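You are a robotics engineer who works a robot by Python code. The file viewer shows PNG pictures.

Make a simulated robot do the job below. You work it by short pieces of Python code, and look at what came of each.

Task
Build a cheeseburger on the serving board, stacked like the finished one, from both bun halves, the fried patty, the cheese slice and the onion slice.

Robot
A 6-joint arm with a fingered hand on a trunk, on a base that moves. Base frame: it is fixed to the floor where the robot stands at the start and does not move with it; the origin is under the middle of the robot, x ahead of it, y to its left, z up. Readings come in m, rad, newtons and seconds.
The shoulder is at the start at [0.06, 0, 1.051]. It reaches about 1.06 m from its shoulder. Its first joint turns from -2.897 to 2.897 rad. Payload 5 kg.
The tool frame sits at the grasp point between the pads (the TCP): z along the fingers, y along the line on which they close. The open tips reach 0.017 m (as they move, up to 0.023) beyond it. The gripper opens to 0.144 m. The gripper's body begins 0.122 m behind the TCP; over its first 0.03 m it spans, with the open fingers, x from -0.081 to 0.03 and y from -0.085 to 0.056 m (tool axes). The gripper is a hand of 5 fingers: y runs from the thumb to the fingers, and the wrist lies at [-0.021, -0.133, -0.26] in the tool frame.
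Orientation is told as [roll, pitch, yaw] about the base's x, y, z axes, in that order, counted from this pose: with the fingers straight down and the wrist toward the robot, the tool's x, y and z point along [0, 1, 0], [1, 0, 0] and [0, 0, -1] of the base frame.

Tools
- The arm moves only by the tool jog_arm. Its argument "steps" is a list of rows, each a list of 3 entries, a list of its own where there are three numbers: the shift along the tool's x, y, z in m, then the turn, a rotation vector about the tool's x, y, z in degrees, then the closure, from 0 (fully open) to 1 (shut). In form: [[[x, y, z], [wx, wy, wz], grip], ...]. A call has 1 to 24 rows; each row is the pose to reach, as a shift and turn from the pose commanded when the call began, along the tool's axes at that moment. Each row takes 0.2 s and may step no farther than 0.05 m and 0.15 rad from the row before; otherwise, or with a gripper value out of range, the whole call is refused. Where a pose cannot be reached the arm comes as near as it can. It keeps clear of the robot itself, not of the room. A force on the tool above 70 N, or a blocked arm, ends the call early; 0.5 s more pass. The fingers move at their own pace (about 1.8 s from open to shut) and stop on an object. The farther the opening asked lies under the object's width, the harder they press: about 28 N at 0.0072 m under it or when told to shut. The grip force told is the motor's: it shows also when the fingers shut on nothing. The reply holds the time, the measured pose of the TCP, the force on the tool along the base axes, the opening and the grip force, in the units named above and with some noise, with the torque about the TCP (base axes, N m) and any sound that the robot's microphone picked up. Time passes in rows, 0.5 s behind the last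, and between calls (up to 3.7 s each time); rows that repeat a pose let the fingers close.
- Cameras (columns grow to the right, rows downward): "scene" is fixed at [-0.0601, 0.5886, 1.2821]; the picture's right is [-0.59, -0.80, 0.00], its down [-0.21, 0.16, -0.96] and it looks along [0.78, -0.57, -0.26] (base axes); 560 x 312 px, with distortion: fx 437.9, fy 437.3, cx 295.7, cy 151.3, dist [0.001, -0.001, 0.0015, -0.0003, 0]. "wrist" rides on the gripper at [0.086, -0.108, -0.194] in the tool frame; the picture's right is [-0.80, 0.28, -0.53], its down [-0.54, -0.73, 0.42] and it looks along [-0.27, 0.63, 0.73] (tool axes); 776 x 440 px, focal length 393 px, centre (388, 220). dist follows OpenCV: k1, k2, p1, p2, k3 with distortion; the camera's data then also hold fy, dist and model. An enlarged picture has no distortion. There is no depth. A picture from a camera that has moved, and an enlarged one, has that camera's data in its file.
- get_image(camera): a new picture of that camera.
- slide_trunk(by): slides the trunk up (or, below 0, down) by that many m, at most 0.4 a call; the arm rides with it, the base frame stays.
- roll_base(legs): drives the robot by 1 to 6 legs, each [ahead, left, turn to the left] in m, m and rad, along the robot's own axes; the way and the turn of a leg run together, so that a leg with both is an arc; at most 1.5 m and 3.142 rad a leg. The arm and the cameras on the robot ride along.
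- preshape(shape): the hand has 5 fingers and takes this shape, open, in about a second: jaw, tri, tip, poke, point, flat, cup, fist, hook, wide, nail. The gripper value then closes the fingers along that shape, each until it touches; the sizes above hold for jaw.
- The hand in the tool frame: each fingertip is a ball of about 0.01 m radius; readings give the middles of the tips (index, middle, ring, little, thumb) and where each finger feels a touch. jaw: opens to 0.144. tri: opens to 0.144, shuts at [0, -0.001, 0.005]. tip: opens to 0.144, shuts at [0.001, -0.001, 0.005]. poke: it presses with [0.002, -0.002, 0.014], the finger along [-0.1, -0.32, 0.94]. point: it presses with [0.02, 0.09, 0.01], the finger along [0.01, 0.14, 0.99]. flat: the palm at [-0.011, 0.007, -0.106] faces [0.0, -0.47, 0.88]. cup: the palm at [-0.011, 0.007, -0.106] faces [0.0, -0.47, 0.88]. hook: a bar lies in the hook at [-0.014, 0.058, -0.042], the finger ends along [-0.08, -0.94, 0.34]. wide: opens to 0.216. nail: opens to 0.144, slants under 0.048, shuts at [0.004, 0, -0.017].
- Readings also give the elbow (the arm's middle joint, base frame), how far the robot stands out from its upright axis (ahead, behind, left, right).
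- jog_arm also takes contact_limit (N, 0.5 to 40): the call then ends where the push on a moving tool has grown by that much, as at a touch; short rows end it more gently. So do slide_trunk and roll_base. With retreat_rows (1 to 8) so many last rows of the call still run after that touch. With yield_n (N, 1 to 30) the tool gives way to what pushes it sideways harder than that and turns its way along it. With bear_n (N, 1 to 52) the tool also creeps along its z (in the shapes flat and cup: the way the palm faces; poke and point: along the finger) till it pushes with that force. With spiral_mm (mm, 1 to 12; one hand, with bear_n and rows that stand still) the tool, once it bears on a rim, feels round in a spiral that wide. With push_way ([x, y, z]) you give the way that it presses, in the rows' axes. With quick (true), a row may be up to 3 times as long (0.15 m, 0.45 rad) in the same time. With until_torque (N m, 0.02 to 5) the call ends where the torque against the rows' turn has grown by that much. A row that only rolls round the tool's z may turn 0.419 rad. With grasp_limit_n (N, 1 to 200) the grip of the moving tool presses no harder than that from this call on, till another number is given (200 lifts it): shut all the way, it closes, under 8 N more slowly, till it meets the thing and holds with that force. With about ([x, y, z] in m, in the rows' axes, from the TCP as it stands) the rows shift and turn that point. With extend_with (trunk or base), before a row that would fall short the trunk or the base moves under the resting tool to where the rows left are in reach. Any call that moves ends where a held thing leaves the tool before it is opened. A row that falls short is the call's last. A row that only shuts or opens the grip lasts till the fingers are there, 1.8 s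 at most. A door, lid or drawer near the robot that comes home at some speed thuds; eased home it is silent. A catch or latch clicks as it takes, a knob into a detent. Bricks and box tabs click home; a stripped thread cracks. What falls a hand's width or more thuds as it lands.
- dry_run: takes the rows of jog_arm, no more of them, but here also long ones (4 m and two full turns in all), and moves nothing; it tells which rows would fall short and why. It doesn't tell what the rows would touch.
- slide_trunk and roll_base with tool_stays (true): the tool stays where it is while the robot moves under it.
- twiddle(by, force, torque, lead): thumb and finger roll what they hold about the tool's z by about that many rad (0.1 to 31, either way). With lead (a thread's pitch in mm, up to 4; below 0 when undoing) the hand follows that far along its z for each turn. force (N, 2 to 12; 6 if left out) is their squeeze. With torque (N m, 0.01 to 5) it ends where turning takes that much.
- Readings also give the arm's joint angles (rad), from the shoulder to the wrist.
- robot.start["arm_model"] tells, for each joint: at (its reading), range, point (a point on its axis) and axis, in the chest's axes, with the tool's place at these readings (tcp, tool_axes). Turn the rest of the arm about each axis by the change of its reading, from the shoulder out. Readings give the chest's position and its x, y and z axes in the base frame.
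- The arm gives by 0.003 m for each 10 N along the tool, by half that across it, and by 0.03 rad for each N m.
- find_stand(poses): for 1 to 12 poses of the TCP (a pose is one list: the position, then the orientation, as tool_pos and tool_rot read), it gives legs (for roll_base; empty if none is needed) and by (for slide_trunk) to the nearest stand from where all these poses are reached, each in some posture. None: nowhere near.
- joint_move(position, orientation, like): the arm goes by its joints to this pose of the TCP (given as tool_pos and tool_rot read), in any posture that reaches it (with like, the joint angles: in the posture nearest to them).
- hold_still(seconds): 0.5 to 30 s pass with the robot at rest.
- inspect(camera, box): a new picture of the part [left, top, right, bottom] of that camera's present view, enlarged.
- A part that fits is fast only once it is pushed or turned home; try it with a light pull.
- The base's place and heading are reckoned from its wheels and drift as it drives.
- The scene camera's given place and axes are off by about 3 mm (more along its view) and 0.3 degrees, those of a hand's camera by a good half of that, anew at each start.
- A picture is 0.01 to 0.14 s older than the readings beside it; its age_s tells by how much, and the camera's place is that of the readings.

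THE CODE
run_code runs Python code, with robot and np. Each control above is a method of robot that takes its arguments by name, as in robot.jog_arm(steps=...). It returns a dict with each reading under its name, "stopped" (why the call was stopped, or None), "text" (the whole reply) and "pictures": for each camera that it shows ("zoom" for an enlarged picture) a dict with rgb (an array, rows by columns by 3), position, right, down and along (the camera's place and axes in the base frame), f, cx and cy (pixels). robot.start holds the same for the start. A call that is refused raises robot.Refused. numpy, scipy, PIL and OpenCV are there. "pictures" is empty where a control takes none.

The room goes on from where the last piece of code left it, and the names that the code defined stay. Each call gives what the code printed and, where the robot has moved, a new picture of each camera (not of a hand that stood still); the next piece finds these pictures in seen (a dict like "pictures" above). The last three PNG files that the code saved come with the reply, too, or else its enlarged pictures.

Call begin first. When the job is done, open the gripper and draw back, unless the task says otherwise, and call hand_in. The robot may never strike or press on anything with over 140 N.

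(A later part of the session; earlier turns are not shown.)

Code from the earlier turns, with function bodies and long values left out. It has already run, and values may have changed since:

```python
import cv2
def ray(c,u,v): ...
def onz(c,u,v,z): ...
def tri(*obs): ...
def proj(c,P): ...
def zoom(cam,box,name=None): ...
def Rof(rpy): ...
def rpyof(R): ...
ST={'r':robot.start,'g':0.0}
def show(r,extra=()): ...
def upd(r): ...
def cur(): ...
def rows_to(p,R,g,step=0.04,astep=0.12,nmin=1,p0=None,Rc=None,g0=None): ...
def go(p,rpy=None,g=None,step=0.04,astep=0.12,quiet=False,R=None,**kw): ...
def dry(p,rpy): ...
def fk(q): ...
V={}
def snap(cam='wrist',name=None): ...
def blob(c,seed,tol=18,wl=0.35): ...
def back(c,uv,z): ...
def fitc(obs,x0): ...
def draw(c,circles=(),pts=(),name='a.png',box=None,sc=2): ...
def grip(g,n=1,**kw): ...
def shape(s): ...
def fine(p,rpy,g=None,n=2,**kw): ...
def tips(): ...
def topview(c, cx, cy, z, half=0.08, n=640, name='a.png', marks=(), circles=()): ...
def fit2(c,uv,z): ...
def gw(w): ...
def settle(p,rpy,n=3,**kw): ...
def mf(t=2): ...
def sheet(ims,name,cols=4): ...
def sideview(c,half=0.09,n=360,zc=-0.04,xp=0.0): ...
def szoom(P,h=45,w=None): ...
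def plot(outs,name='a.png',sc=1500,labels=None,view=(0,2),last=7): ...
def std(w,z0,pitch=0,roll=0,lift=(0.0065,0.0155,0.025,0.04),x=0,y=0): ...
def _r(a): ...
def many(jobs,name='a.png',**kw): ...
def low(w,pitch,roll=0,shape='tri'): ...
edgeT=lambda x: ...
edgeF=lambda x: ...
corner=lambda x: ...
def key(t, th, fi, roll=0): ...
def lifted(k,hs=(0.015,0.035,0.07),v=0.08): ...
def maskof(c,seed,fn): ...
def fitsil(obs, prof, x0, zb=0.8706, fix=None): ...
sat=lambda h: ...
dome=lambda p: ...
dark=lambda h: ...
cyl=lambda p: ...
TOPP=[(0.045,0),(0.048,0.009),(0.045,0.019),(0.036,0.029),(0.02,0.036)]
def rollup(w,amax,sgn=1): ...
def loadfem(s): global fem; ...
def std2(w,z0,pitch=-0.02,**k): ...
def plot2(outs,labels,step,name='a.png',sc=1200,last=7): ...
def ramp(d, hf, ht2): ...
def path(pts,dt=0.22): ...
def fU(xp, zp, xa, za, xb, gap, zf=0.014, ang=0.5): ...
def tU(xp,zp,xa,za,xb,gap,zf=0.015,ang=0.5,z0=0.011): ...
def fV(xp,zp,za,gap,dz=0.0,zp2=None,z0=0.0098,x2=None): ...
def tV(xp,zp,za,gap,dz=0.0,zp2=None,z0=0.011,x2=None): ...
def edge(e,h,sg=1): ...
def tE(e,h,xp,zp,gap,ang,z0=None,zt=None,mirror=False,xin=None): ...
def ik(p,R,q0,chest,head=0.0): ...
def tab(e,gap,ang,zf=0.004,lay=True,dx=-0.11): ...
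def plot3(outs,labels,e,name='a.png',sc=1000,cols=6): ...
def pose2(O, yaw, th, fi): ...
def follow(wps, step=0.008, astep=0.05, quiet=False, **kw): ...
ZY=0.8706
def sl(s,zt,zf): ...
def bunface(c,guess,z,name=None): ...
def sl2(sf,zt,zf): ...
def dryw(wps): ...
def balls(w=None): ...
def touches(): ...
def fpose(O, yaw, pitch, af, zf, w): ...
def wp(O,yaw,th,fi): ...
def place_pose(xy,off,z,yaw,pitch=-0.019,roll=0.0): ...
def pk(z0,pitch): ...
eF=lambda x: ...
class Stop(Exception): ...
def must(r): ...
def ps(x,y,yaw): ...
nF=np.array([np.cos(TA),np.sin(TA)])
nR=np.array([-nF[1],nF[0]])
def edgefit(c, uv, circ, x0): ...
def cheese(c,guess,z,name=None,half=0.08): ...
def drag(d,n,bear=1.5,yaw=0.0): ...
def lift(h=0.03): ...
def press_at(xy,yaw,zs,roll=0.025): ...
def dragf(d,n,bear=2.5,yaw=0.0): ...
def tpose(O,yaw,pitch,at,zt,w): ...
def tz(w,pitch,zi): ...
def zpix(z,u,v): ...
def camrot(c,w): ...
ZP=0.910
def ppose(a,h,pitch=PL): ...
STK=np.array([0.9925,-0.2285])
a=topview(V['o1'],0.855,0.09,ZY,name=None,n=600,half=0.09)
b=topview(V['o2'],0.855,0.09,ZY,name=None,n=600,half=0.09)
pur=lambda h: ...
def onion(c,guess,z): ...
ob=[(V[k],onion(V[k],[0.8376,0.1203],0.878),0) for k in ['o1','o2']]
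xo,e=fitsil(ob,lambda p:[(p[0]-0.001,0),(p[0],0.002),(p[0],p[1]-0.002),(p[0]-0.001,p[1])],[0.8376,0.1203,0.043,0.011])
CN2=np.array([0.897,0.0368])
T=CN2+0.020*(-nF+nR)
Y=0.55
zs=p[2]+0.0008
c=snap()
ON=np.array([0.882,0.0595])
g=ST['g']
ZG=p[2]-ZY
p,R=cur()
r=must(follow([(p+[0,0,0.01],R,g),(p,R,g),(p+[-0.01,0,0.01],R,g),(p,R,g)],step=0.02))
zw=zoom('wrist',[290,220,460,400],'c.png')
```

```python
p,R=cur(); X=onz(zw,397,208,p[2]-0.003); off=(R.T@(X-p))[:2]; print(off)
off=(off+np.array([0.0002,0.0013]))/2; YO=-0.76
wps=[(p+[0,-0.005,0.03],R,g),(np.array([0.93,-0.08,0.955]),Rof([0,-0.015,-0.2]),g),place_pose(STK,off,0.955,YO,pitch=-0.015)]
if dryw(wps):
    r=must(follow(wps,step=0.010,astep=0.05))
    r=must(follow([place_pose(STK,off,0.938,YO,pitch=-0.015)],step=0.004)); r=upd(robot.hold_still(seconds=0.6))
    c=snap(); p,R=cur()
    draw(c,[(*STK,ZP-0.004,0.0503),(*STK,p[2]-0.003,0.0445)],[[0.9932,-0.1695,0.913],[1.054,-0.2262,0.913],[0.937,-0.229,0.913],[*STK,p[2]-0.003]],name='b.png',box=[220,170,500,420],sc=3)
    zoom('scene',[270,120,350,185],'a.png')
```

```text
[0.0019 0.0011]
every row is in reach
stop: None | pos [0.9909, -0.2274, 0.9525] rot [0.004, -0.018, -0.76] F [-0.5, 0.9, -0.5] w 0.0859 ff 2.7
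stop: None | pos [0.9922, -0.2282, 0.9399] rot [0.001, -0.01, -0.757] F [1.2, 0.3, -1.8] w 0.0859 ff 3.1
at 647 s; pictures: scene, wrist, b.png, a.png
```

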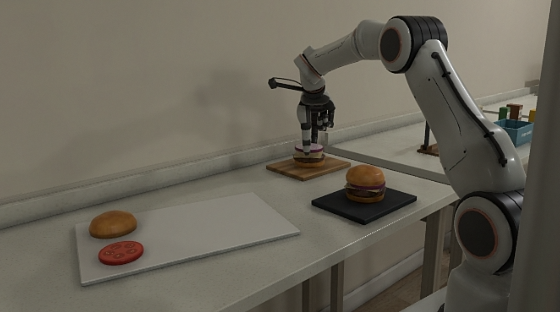

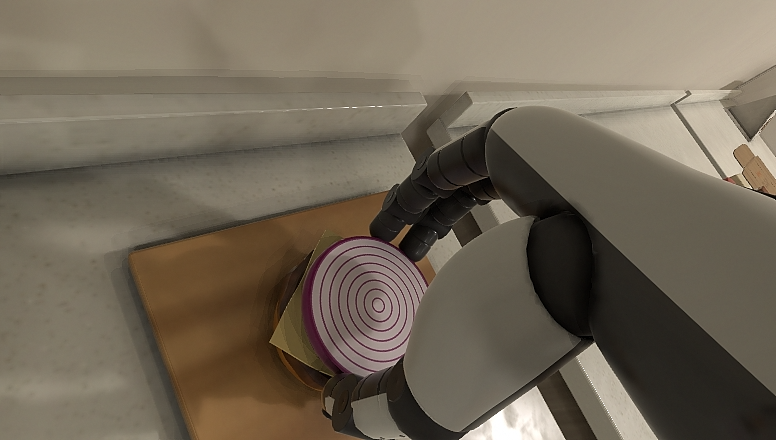

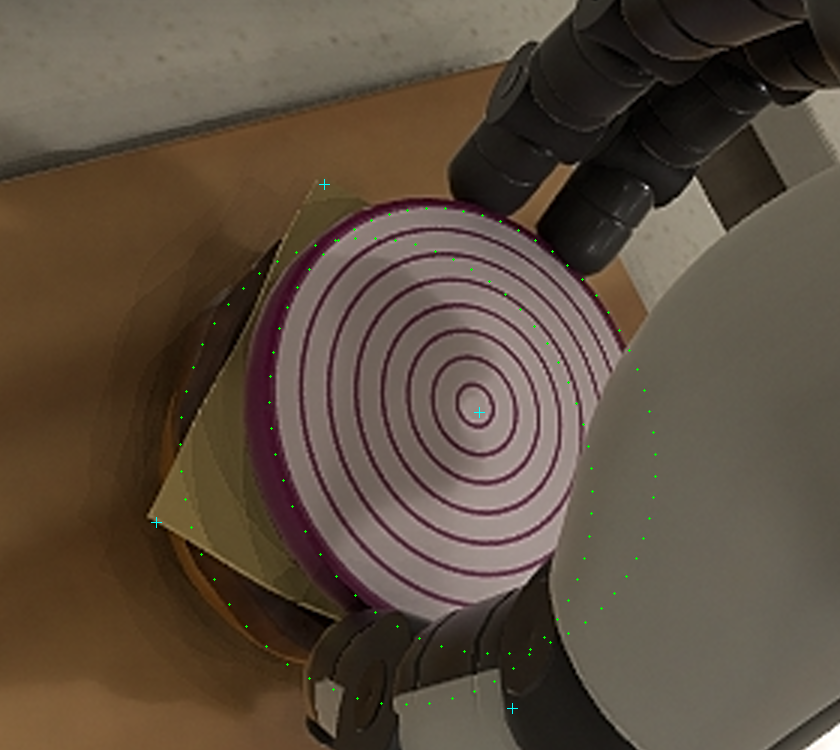

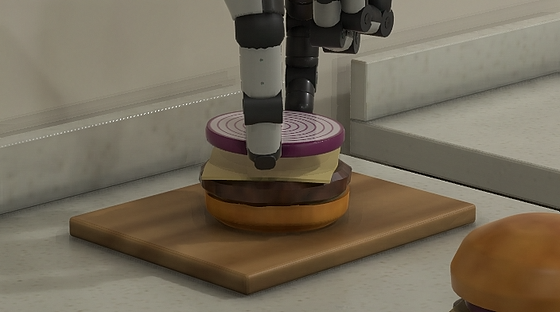

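```python
r=follow([place_pose(STK,off,0.9275,YO,pitch=-0.015)],step=0.002,contact_limit=2.5); f=mf(2); print(f,touches())
if f[2]<-0.25 and not r['stopped']:
    r=follow([place_pose(STK,off,0.9255,YO,pitch=-0.015)],step=0.001,contact_limit=2.5); f=mf(2); print(f,touches())
zoom('scene',[280,130,340,178],'a.png')
r=grip(gw(0.094),grasp_limit_n=10); r=grip(gw(0.118)); lift(0.05)
r=fine([0.96,-0.28,1.02],[0,0,-0.45]); r=upd(robot.hold_still(seconds=0.7)); V['s5']=snap()
zoom('scene',[280,130,340,178],'b.png')
topview(V['s5'],*STK,0.923,name='c.png',circles=[(*STK,0.0445)],marks=[STK])
```

```text
stop: None | pos [0.9899, -0.2291, 0.9263] rot [0.0, -0.014, -0.758] F [0.6, 0.1, -0.7] w 0.0859 ff 2.8
[ 0.13 -0.09 -0.44] [(0, array([0.0103, 0.0446, 0.0069]), array([ 1.0295, -0.2523,  0.9203])), (1, array([-0.0118,  0.0452,  0.006 ]), array([ 1.0148, -0.2688,  0.9212])), (4, array([ 0.0004, -0.0443,  0.0055]), array([ 0.9582, -0.1984,  0.9205]))]
stop: None | pos [0.9903, -0.2281, 0.9269] rot [-0.003, -0.017, -0.764] F [1.0, 0.1, -0.2] w 0.0859 ff 2.9
[-0.21  0.04 -0.58] [(0, array([0.01  , 0.045 , 0.0068]), array([ 1.0297, -0.2521,  0.921 ])), (1, array([-0.0108,  0.0448,  0.0066]), array([ 1.0151, -0.267 ,  0.9213])), (4, array([ 0.0006, -0.0438,  0.0059]), array([ 0.9591, -0.1975,  0.9205]))]
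stop: None | pos [0.9587, -0.2812, 1.0188] rot [0.002, 0.005, -0.457] F [-0.8, 0.1, 1.2] w 0.1189 ff 0.1
at 659 s; pictures: scene, wrist, a.png, b.png, c.png
```

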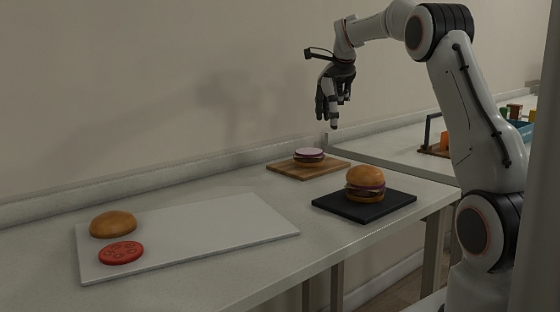

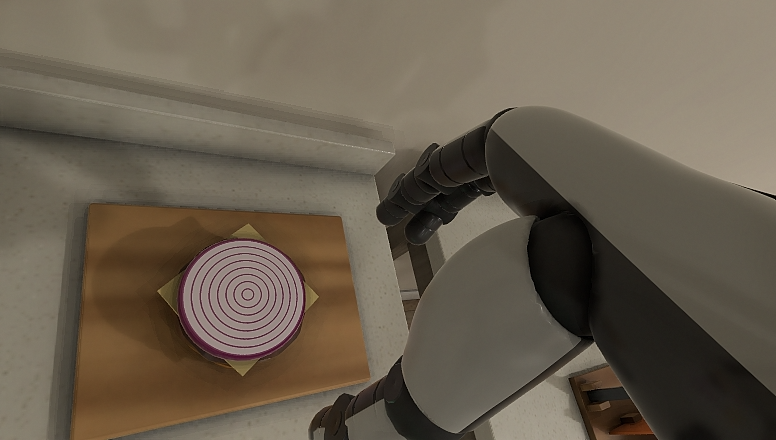

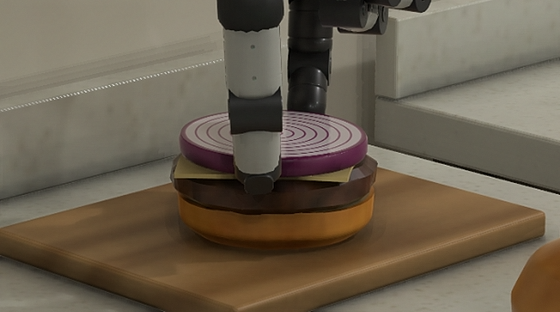

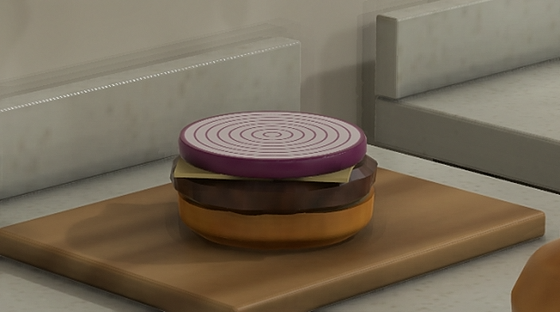

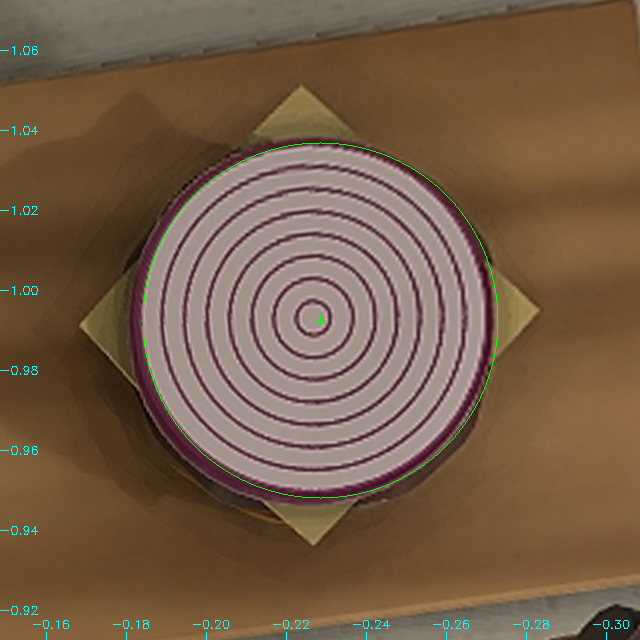

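```python
corner2=lambda x:np.where(np.abs(x[:,0])<0.028+x[:,1],0,-0.0095)
zc=low(.08,-0.02)[0]-0.0085
def s3(w,z0): return lifted([(0,0,0,z0,0,-0.02,0,0.10),(0.4,0,0,z0,0,-0.02,0,w)],(0.012,0.03),v=0.06)
TB=dict(prof=TOPP,dt=3e-4,ground=corner2)
outs=many([('78 r120',s3(0.078,zc),dict(TB,rho=120,mu=1.0)),('72 r120',s3(0.072,zc),dict(TB,rho=120,mu=0.7)),('72 r200',s3(0.072,zc),dict(TB,rho=200,mu=1.0)),('66 r250',s3(0.066,zc),dict(TB,rho=250,mu=0.8)),
 ('72 r120 hi',s3(0.072,zc+0.0085),dict(TB,rho=120,mu=1.0,ground=None)),('72 r120 mid',s3(0.072,zc+0.004),dict(TB,rho=120,mu=1.0))],last=4)
```

```text
40.449851751327515
at 659 s; pictures: a.png
```

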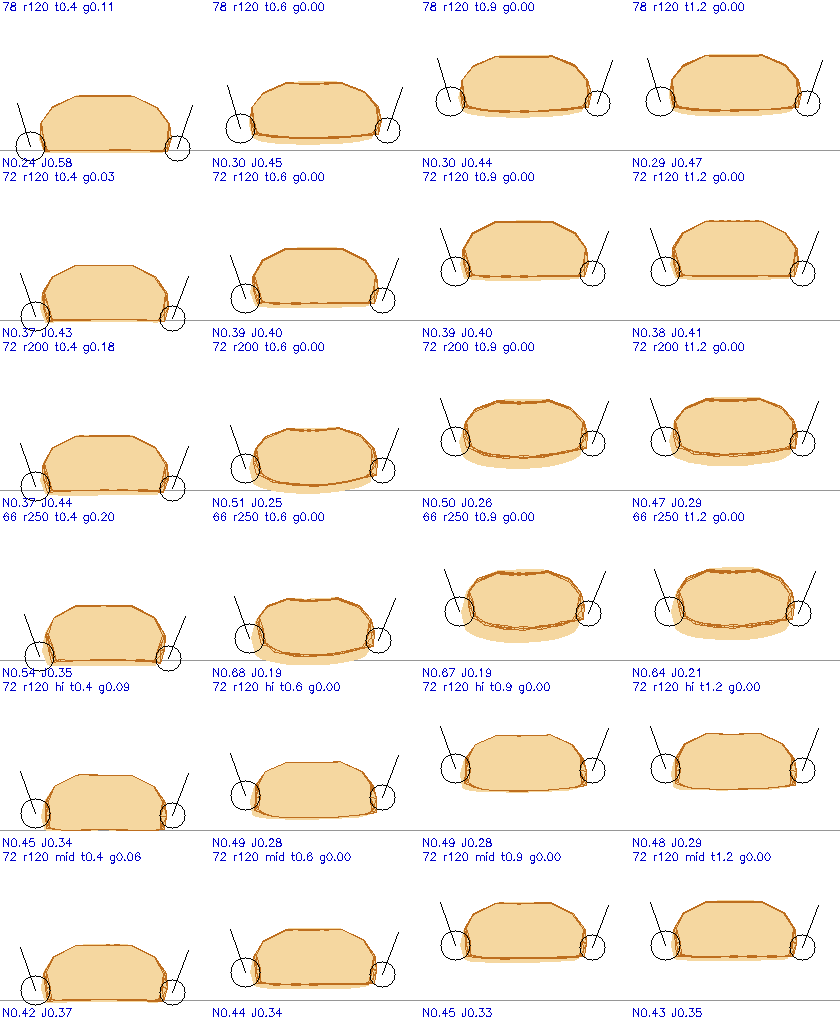

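```python
STK=np.array([0.993,-0.2275]); ZO=0.9228
r=go([0.88,0.0,1.04],[0,0,0.1])
r=fine([0.82,0.30,1.0],[0,0,0.45]); r=upd(robot.hold_still(seconds=0.7)); V['u1']=snap(name='b.png')
r=fine([0.885,0.35,0.97],[0,0,0.9]); r=upd(robot.hold_still(seconds=0.7)); V['u2']=snap()
ob=[(V[k],maskof(V[k],proj(V[k],[0.875,0.398,0.895]),sat),0) for k in ['u1','u2']]
xt,e=fitsil(ob,lambda p:dome([p[0],p[1],0.011]),[0.875,0.398,0.048,0.036]); print(xt,e)
TOP=xt[:2]; Y=1.52; T=CN2+0.0175*(-nF+nR); print(T)
dryw([(np.array([*TOP,0.95]),Rof([0,-0.018,Y]),0.2),(np.array([*TOP,0.89]),Rof([0,-0.018,Y]),0.2),(np.array([0.88,0.2,0.89]),Rof([0,-0.018,Y]),0.2),(np.array([*T,0.89]),Rof([0,-0.018,Y]),0.2)])
```

```text
stop: None | pos [0.8796, 0.001, 1.0388] rot [-0.005, 0.008, 0.105] F [-0.7, 0.2, -0.7] w 0.1189 ff 0.0
stop: None | pos [0.8207, 0.299, 1.0012] rot [0.006, -0.001, 0.446] F [-0.6, -0.2, -0.3] w 0.1189 ff 0.1
stop: None | pos [0.8831, 0.3506, 0.9712] rot [0.004, 0.0, 0.9] F [0.1, 0.0, -0.5] w 0.1189 ff 0.2
[0.8772 0.3976 0.0483 0.0375 0.     0.    ] 0.0009021292281587383
[0.882  0.0565]
every row is in reach
at 668 s; pictures: scene, wrist, b.png
```

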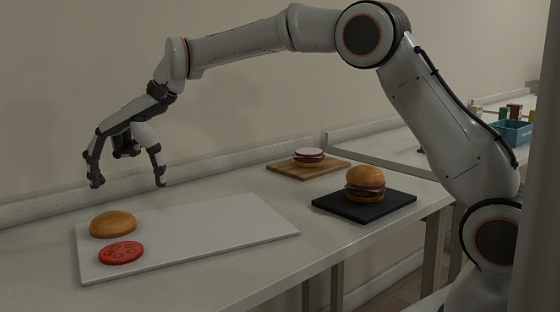

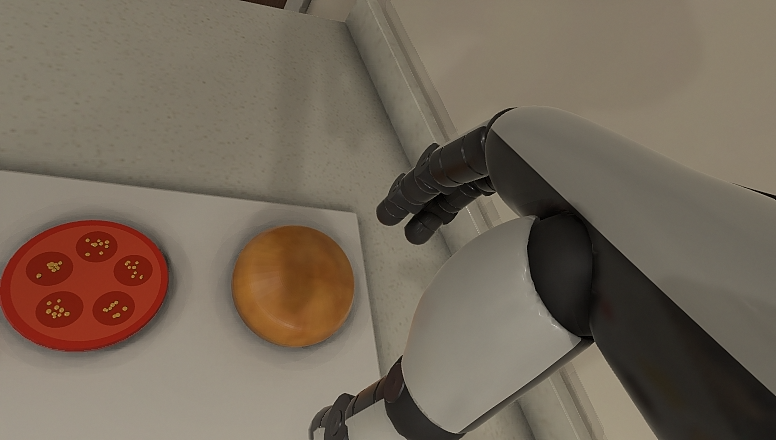

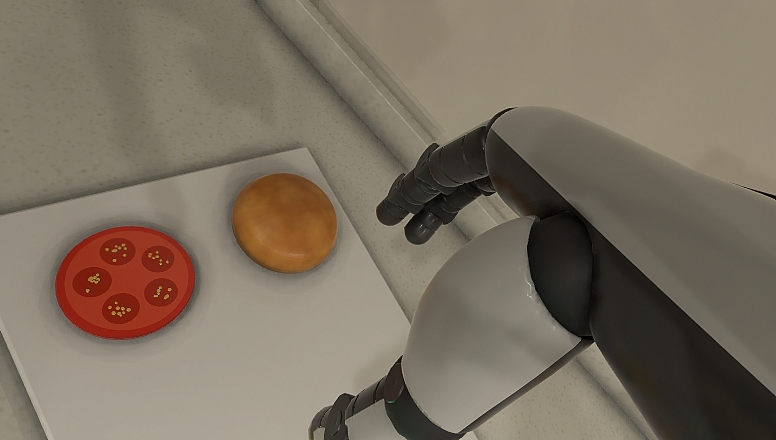

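```python
Y=1.575; uY=np.array([np.cos(Y),np.sin(Y)]); R=Rof([0,-0.018,Y])
must(fine([*TOP,0.95],[0,-0.018,Y],g=gw(0.116)))
must(fine([*TOP,0.91],[0,-0.018,Y],step=0.012))
r=must(go([*TOP,0.890],[0,-0.018,Y],step=0.004,contact_limit=3)); print(touches())
g=gw(0.110)
r=must(follow([(np.array([0.878,0.36,0.890]),R,g)],step=0.004,contact_limit=5))
zoom('scene',[70,165,190,260],'a.png')
r=must(follow([(np.array([0.880,0.085,0.890]),R,g)],step=0.005,contact_limit=5))
zoom('scene',[185,150,295,230],'b.png')
c=snap(); topview(c,0.88,0.09,ZY+0.011,name='c.png',half=0.09,circles=[(0.88,0.095,0.048)],marks=[CN2,T])
```

```text
stop: None | pos [0.8777, 0.3978, 0.9508] rot [-0.002, -0.016, 1.572] F [-0.4, 0.0, -0.1] w 0.1172 ff 0.1
stop: None | pos [0.8802, 0.3977, 0.9109] rot [-0.003, -0.019, 1.572] F [0.5, 1.1, -0.5] w 0.1172 ff 0.1
stop: None | pos [0.8758, 0.3969, 0.8899] rot [-0.003, -0.019, 1.572] F [-0.6, 1.1, 0.5] w 0.1172 ff 0.0
[]
stop: None | pos [0.8785, 0.36, 0.8886] rot [0.0, -0.016, 1.581] F [-0.3, 0.3, 0.8] w 0.1092 ff 0.0
stop: None | pos [0.8783, 0.0844, 0.8905] rot [0.0, -0.018, 1.572] F [-0.3, 0.6, -0.1] w 0.1092 ff 0.1
at 688 s; pictures: scene, wrist, a.png, b.png, c.png
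```

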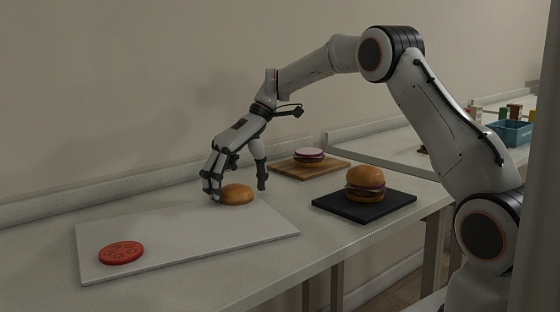

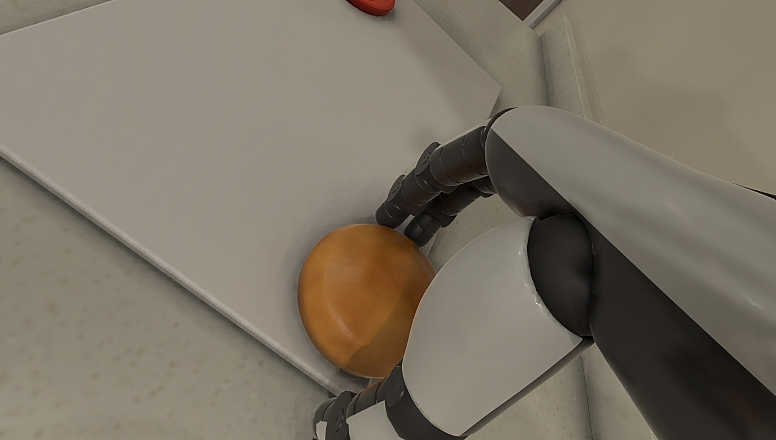

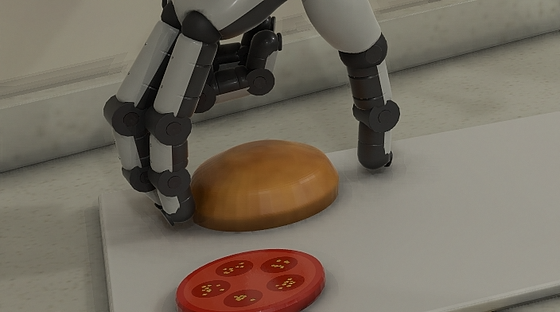

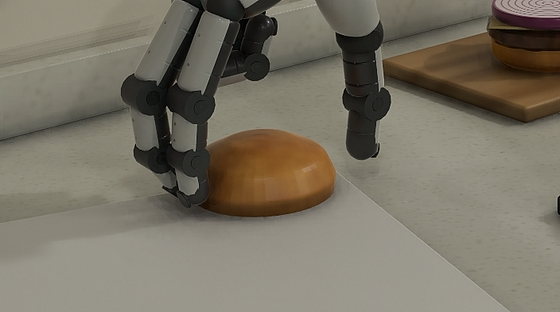

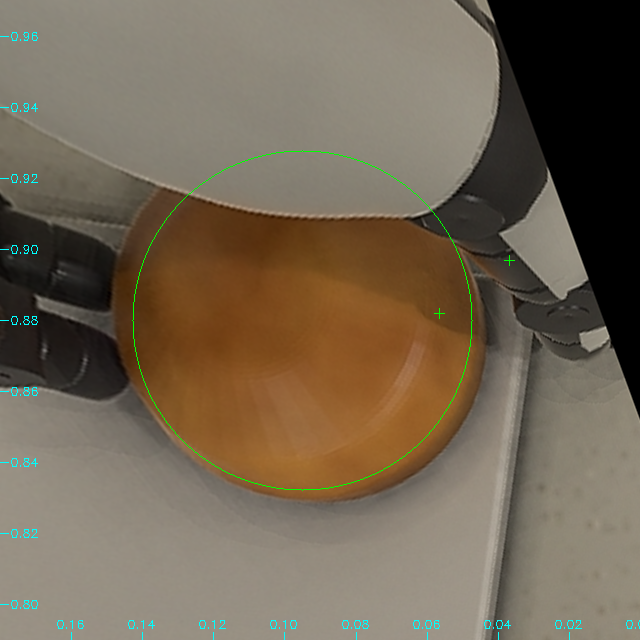

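```python
r=must(follow([(np.array([0.8825,0.0505,0.890]),R,g)],step=0.004,contact_limit=5))
p,_=cur(); r=must(follow([(p+[0,0.004,0],R,gw(0.125))])); lift(0.06)
r=fine([0.85,0.0,0.99],[0,0,0.5]); r=upd(robot.hold_still(seconds=0.7)); V['u3']=snap()
r=fine([0.87,-0.02,0.98],[0,0,0.1]); r=upd(robot.hold_still(seconds=0.7)); V['u4']=snap()
ob=[(V[k],maskof(V[k],proj(V[k],[*T,0.895]),sat),0) for k in ['u3','u4']]
xt,e=fitsil(ob,lambda p:dome([p[0],0.0365,0.011]),[*T,0.048]); print(xt,e,(CN2-xt[:2])@nF,(xt[:2]-CN2)@nR)
topview(V['u4'],*xt[:2],ZY,name='a.png',half=0.09,circles=[(*xt[:2],0.046)],marks=[CN2])
zoom('scene',[220,165,290,215],'b.png')
```

```text
stop: None | pos [0.885, 0.0514, 0.892] rot [0.0, -0.016, 1.571] F [0.6, 0.0, -0.2] w 0.1092 ff 0.1
stop: None | pos [0.8848, 0.0563, 0.8901] rot [0.003, -0.016, 1.578] F [-0.8, 0.0, 0.7] w 0.1235 ff 0.1
stop: None | pos [0.8498, -0.0006, 0.9891] rot [-0.006, 0.002, 0.501] F [1.2, -0.5, 0.3] w 0.1235 ff 0.1
stop: None | pos [0.8696, -0.0206, 0.9791] rot [0.001, 0.002, 0.104] F [0.1, -0.4, -0.6] w 0.1235 ff 0.1
[0.8823 0.0635 0.0482 0.     0.    ] 0.0006306674731562047 0.018192026541234124 0.024488371991002025
at 699 s; pictures: scene, wrist, a.png, b.png
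```

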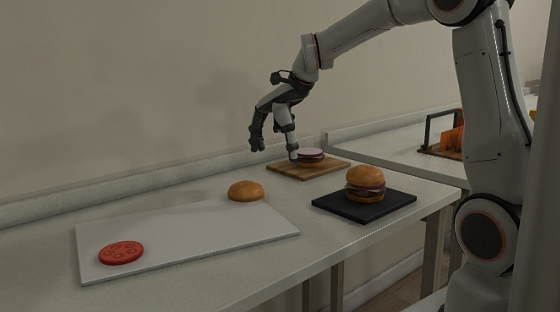

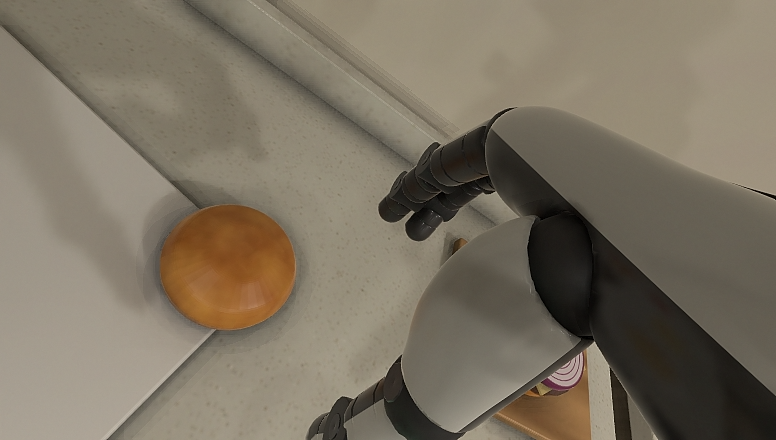

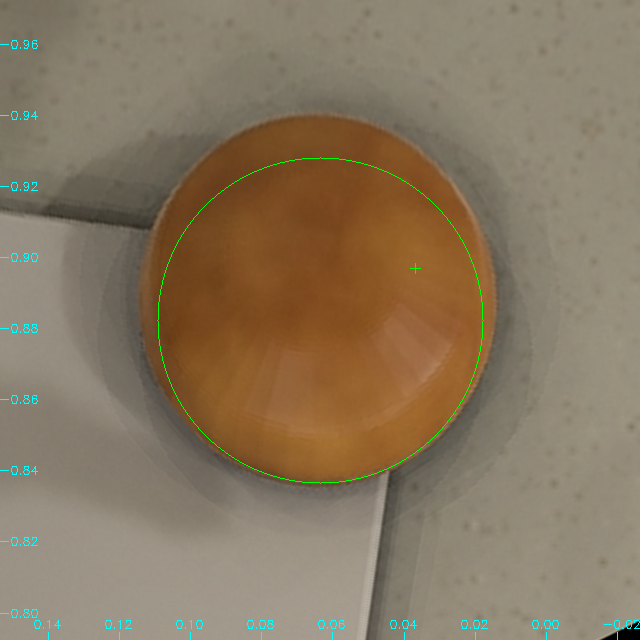

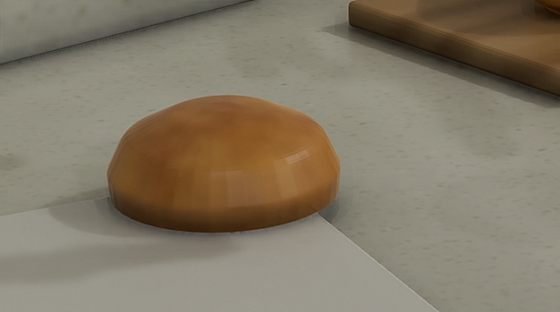

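```python
TOP=xt[:2].copy(); Y=0.58; R=Rof([0,-0.018,Y]); A=TOP+[0.0005,-0.001]
must(fine([*A,0.945],[0,-0.018,Y],g=gw(0.116)))
must(fine([*A,0.905],[0,-0.018,Y],step=0.012))
r=must(go([*A,0.8812],[0,-0.018,Y],step=0.003,contact_limit=3)); print(touches(),[b[2]-ZY for b in balls()])
r=grip(gw(0.100),grasp_limit_n=10); r=grip(gw(0.087),grasp_limit_n=1); show(r,['touch'])
r=must(follow([(np.array([A[0]+0.002,A[1]-0.006,0.8812]),R,ST['g'])],step=0.002)); print(touches(),[b[2]-ZY for b in balls()])
r=grip(gw(0.076),grasp_limit_n=1); show(r,['touch','fingertips']); g=ST['g']
r=upd(robot.hold_still(seconds=0.8)); show(r,['touch','fingertips'])
zoom('scene',[210,155,300,222],'a.png'); zoom('wrist',[270,200,470,410],'b.png')
p,R=cur(); ZG=p[2]-ZY
r=follow([(p+[0,0,0.016],R,g)],step=0.003); show(r,['fingertips'])
zoom('scene',[210,155,300,222],'c.png')
```

```text
stop: None | pos [0.8821, 0.0608, 0.9445] rot [0.003, -0.024, 0.583] F [0.3, -0.8, -0.3] w 0.1139 ff 0.0
stop: None | pos [0.8834, 0.0621, 0.9032] rot [0.003, -0.013, 0.575] F [0.8, 0.0, -0.5] w 0.1139 ff 0.1
stop: None | pos [0.8818, 0.0615, 0.8821] rot [-0.004, -0.022, 0.574] F [-0.1, -0.3, -1.5] w 0.1139 ff 0.1
[] [np.float64(0.005494246509042844), np.float64(0.005475756012407462)]
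stop: None | pos [0.8817, 0.0615, 0.8825] rot [-0.004, -0.022, 0.574] F [0.9, -0.2, -0.4] w 0.0899 ff 1.2
   touch None
stop: None | pos [0.8847, 0.0567, 0.8814] rot [0.006, -0.018, 0.584] F [-0.3, 0.4, 0.1] w 0.0887 ff 0.7
[] [np.float64(0.005328862454102246), np.float64(0.004246298915747571)]
stop: None | pos [0.8844, 0.0571, 0.8815] rot [0.006, -0.018, 0.584] F [-0.9, 0.4, 0.1] w 0.0887 ff 1.1
   touch None
   fingertips [[0.0121, 0.0554, 0.0058], [-0.0132, 0.0542, 0.0066], [-0.0346, -0.0104, -0.0812], [-0.0525, -0.0112, -0.0894], [0.0006, -0.0551, 0.0037]]
stop: None | pos [0.8844, 0.0572, 0.8815] rot [0.006, -0.018, 0.584] F [0.8, -0.3, -0.2] w 0.0887 ff 0.9
   touch None
   fingertips [[0.0121, 0.0554, 0.0058], [-0.0132, 0.0542, 0.0066], [-0.0346, -0.0104, -0.0812], [-0.0525, -0.0112, -0.0894], [0.0006, -0.0551, 0.0037]]
stop: None | pos [0.8845, 0.056, 0.8967] rot [0.006, -0.019, 0.584] F [0.4, -0.6, -0.5] w 0.0887 ff 1.0
stop: None | pos [0.8845, 0.056, 0.8967] rot [0.006, -0.019, 0.584] F [0.4, -0.6, -0.5] w 0.0887 ff 1.0
   fingertips [[0.0121, 0.0554, 0.0058], [-0.0132, 0.0542, 0.0066], [-0.0346, -0.0104, -0.0812], [-0.0525, -0.0112, -0.0894], [0.0006, -0.0551, 0.0037]]
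at 710 s; pictures: scene, wrist, a.png, b.png, c.png
```

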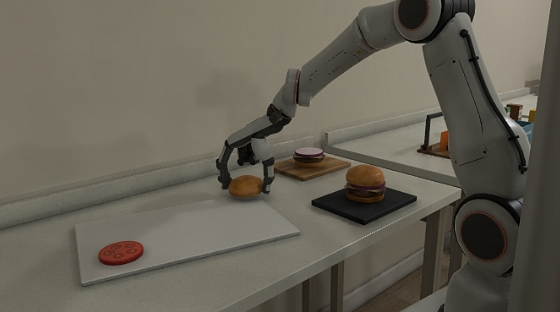

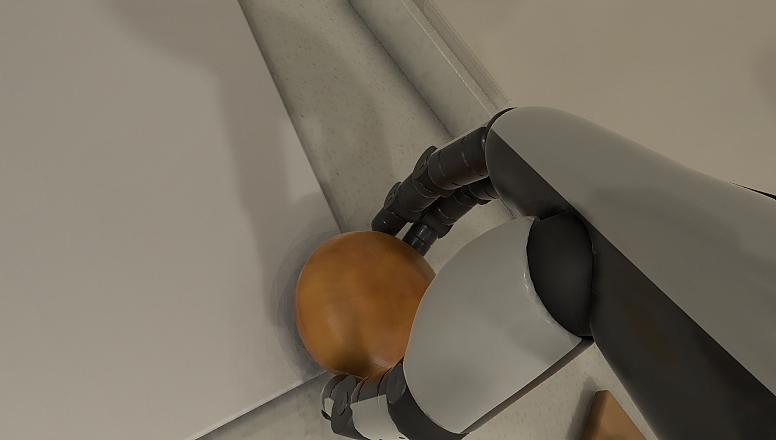

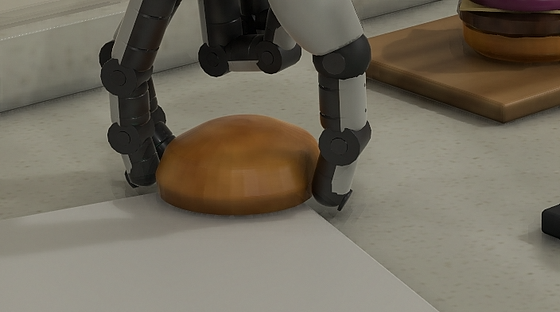

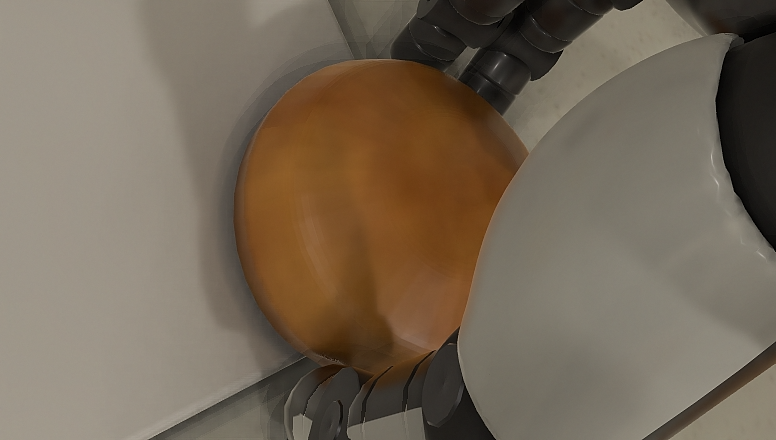

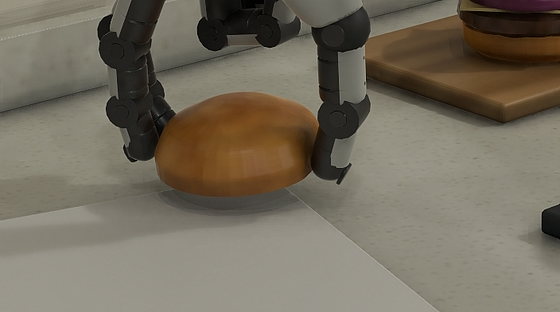

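```python
A1=zoom('wrist',[270,200,470,410],'a.png'); print(mf(4),ST['r']['gripper_width'])
p,R=cur()
r=must(follow([(p+[0,0,0.012],R,g),(p,R,g),(p+[-0.012,0.008,0.012],R,g),(p+[-0.012,0.008,0],R,g),(p,R,g)],step=0.02))
print(mf(5),ST['r']['gripper_width'],ST['r']['finger_force'])
A2=zoom('wrist',[270,200,470,410],'b.png'); zoom('scene',[210,155,300,222],'c.png')
for A_ in (A1,A2):
    uv=maskof(A_,(340,200),sat); print(uv[:,0].min(),uv[:,1].min(),uv[:,1].max(),cv2.contourArea(uv.astype(np.float32)))
uv=uv[(uv[:,0]<300)|((uv[:,1]<100)&(uv[:,0]<470))][::12]
off,e=edgefit(A2,uv,[(r_,ZG-z_) for r_,z_ in dome([0.0482,0.0365,0.011])],np.array([0.0,-0.002])); print(off,e,ZG)
```

```text
[ 0.05  0.09 -0.48] 0.0887
stop: None | pos [0.8844, 0.0565, 0.8969] rot [0.009, -0.015, 0.584] F [0.2, -0.1, -0.2] w 0.0887 ff 1.1
[-0.1  -0.11 -0.2 ] 0.0887 1.3
229.0 46.0 390.0 68752.5
226.0 72.0 390.0 68034.5
[-0.0004 -0.003 ] 2.4210583843961415 0.01089999999999991
at 720 s; pictures: scene, wrist, a.png, b.png, c.png
```

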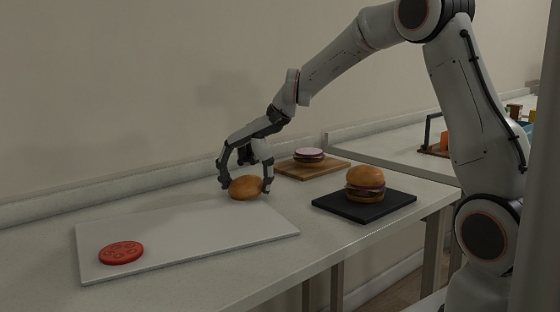

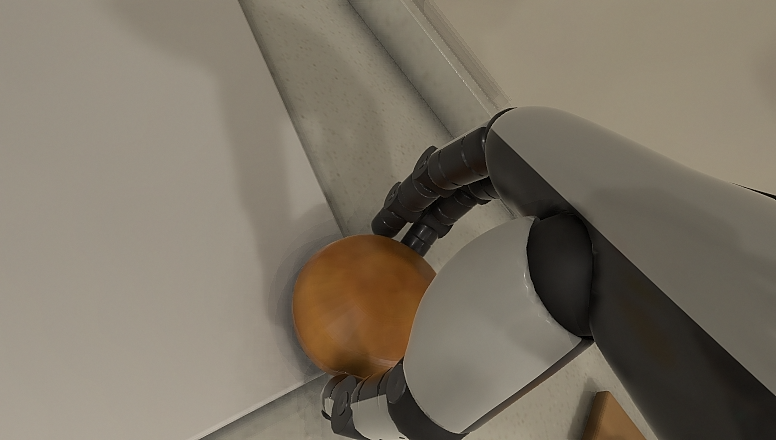

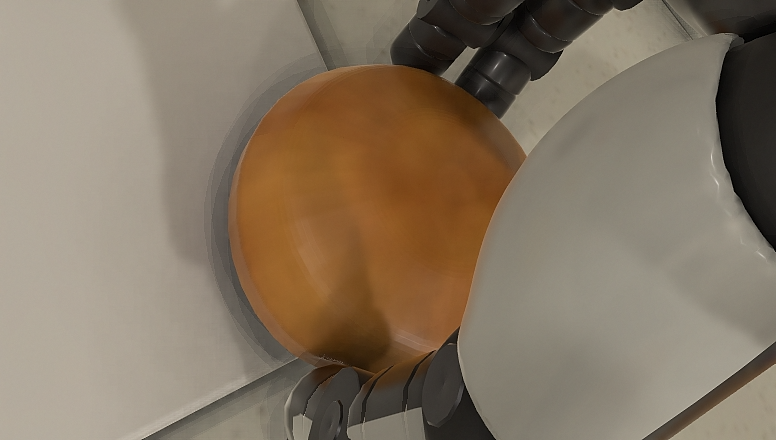

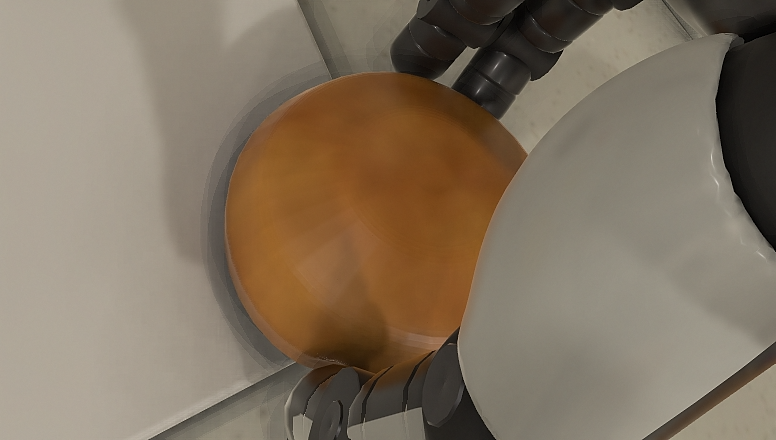

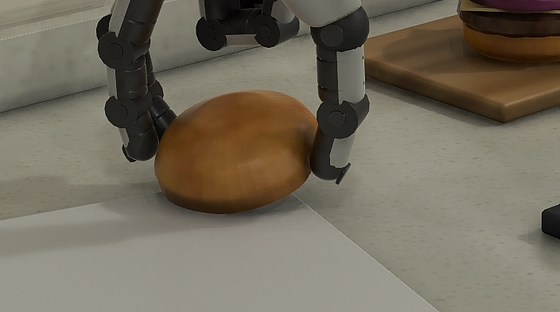

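```python
p,R=cur()
r=must(follow([(np.array([p[0],p[1],0.8815]),R,g)],step=0.002))
r=grip(gw(0.112),grasp_limit_n=10); r=upd(robot.hold_still(seconds=1))
def topoff(name='a.png'):
    A_=zoom('wrist',[270,200,470,410]); p,R=cur(); zg=p[2]-ZY
    uv=maskof(A_,(340,200),sat); uv=uv[((uv[:,0]<290)|((uv[:,1]<130)&(uv[:,0]<500)))&(uv[:,1]<345)][::10]
    off,e=edgefit(A_,uv,[(r_,zg-z_) for r_,z_ in dome([0.0482,0.0365,0.011])],np.array([0.0,-0.002]))
    X=p+R@np.array([*off,0]); draw(A_,[(X[0],X[1],ZY+z_,r_) for r_,z_ in dome([0.0482,0.0365,0.011])[0:7:2]],name=name,sc=1)
    return off,e,X
off,e,X=topoff(); print(off,e,X,(CN2-X[:2])@nF,(X[:2]-CN2)@nR)
zoom('scene',[210,155,300,222],'c.png')
```

```text
stop: None | pos [0.8854, 0.0579, 0.8825] rot [0.006, -0.017, 0.583] F [0.1, 1.1, -0.7] w 0.0887 ff 1.7
[0.0007 0.0012] 0.7301993998357044 [0.8859 0.059  0.8825] 0.013994325502640133 0.020497474739346308
at 724 s; pictures: scene, wrist, a.png, c.png
```

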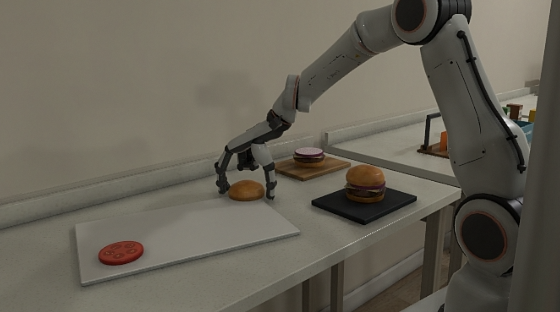

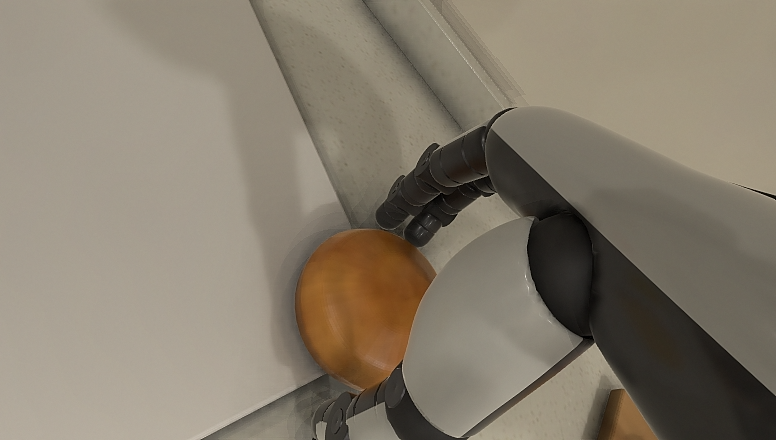

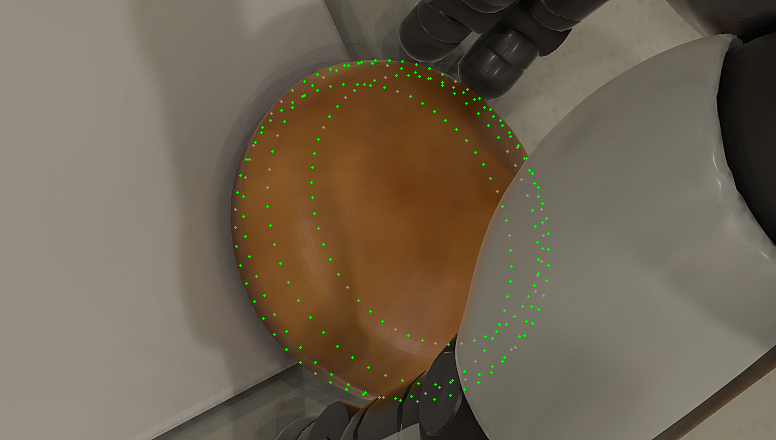

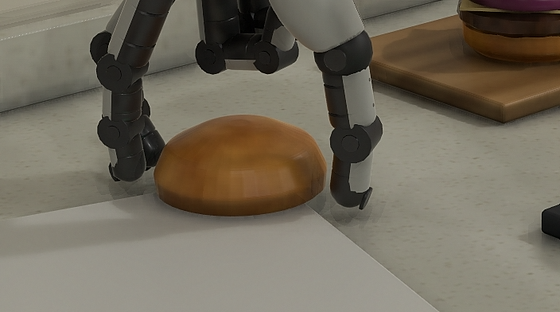

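```python
p,R=cur(); R=Rof([0,-0.018,0.583])
r=follow([(np.array([p[0]+0.0005,p[1],0.884]),R,gw(0.100))]); print([b[2]-ZY for b in balls()])
r=grip(gw(0.077),grasp_limit_n=2); show(r,['touch','fingertips']); g=ST['g']
r=upd(robot.hold_still(seconds=0.8)); show(r,['touch','fingertips'])
p,R=cur(); ZG=p[2]-ZY
r=must(follow([(p+[0,0,0.018],R,g)],step=0.003))
A1=zoom('wrist',[270,200,470,410],'a.png'); print(mf(2),ST['r']['gripper_width'])
p,R=cur()
r=must(follow([(p+[0,0,0.012],R,g),(p,R,g),(p+[-0.012,0.008,0.012],R,g),(p+[-0.012,0.008,0],R,g),(p,R,g)],step=0.02))
print(mf(4),ST['r']['gripper_width'],ST['r']['finger_force'])
A2=zoom('wrist',[270,200,470,410],'b.png'); zoom('scene',[210,155,300,222],'c.png')
```

```text
stop: None | pos [0.8847, 0.0568, 0.883] rot [-0.002, -0.018, 0.582] F [-0.7, -0.2, -0.6] w 0.1014 ff 0.1
[np.float64(0.006811796783903534), np.float64(0.005963172617689416)]
stop: None | pos [0.8847, 0.0568, 0.8828] rot [-0.002, -0.018, 0.582] F [0.7, 0.3, -0.5] w 0.0808 ff 2.3
   touch None
   fingertips [[0.0121, 0.0502, 0.006], [-0.0129, 0.0499, 0.0068], [-0.0349, -0.0103, -0.0793], [-0.0508, -0.0127, -0.0872], [-0.0003, -0.0525, 0.0043]]
stop: None | pos [0.8847, 0.0568, 0.8829] rot [-0.002, -0.018, 0.582] F [-0.4, -0.4, 0.0] w 0.0772 ff 1.4
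   touch None
   fingertips [[0.012, 0.0465, 0.0063], [-0.0125, 0.0475, 0.0053], [-0.0355, -0.0092, -0.0843], [-0.0519, -0.0108, -0.0922], [0.0, -0.0516, 0.0046]]
stop: None | pos [0.8847, 0.0564, 0.9012] rot [-0.004, -0.018, 0.582] F [-0.8, -1.1, -0.8] w 0.0762 ff 0.8
[ 0.09 -0.09 -0.35] 0.0762
stop: None | pos [0.8852, 0.058, 0.9008] rot [-0.002, -0.018, 0.582] F [-0.4, -0.8, -0.8] w 0.0762 ff 0.6
[-0.02  0.06 -0.23] 0.0762 0.5
at 736 s; pictures: scene, wrist, a.png, b.png, c.png
```

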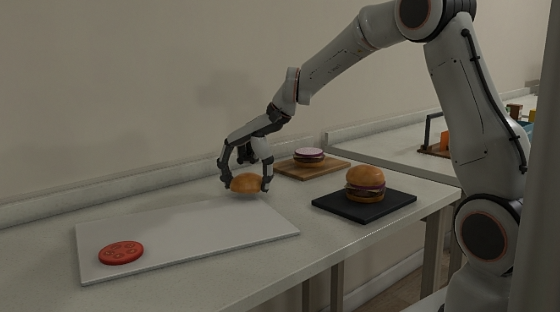

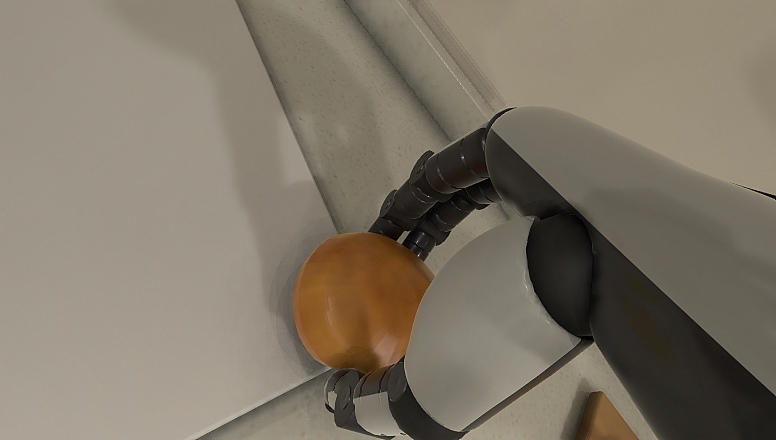

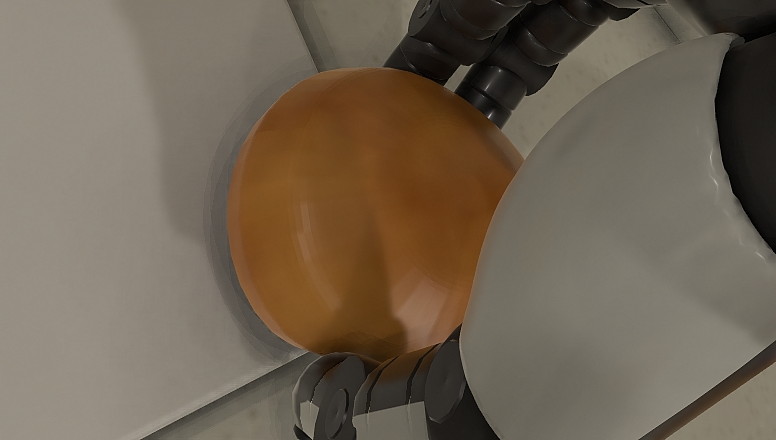

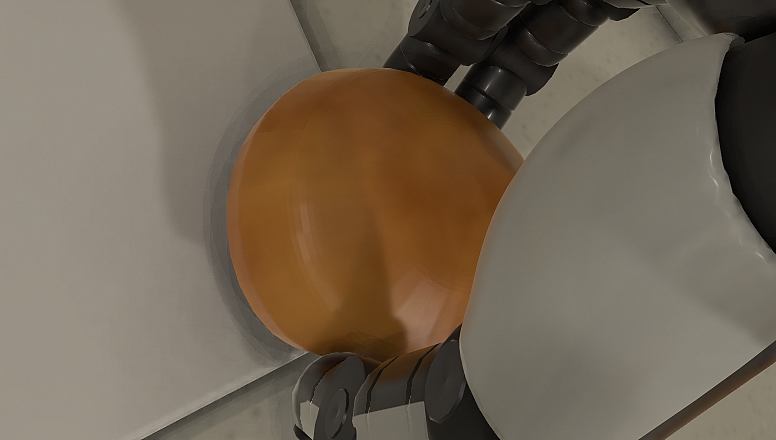

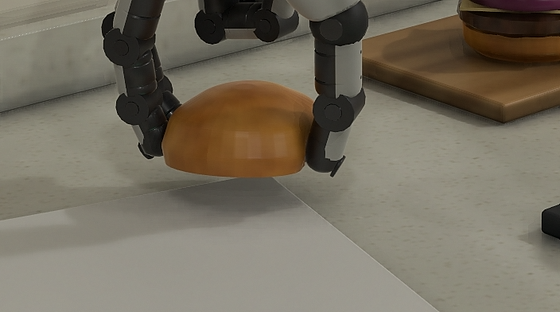

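```python
p,R=cur(); uv=maskof(A2,(340,200),sat); uv=uv[(uv[:,0]<290)&(uv[:,1]<345)][::10]
o2,e=edgefit(A2,uv,[(r_,ZG-z_) for r_,z_ in dome([0.0482,0.0365,0.011])],np.array([0.0,-0.003])); print(o2,e)
off=np.array([0.0,-0.0035]); YT=-0.25
wps=[(p+[0.003,-0.01,0.025],R,g),(np.array([0.925,-0.06,0.965]),Rof([0,-0.018,0.2]),g),place_pose(STK,off,0.965,YT)]
if dryw(wps):
    r=must(follow(wps,step=0.010,astep=0.04))
    r=must(follow([place_pose(STK,off,0.950,YT)],step=0.004)); r=upd(robot.hold_still(seconds=0.5))
    c=snap(); p,R=cur(); zb=p[2]-ZG
    draw(c,[(*STK,ZO-0.005,0.0455),(*STK,zb+0.003,0.0482),(*STK,zb+0.011,0.0482)],[[0.9932,-0.1695,0.913],[1.054,-0.2262,0.913],[0.937,-0.229,0.913]],name='b.png',box=[220,170,500,420],sc=3)
    zoom('scene',[275,120,345,180],'a.png')
```

```text
[0.0015 0.0006] 0.5916120629045404
every row is in reach
stop: None | pos [0.998, -0.2311, 0.9652] rot [0.004, -0.023, -0.246] F [-0.6, -0.2, -1.4] w 0.0762 ff 0.9
stop: None | pos [0.9955, -0.2249, 0.9518] rot [-0.006, -0.019, -0.251] F [-0.2, 0.4, 0.4] w 0.0762 ff 0.7
at 745 s; pictures: scene, wrist, b.png, a.png
```

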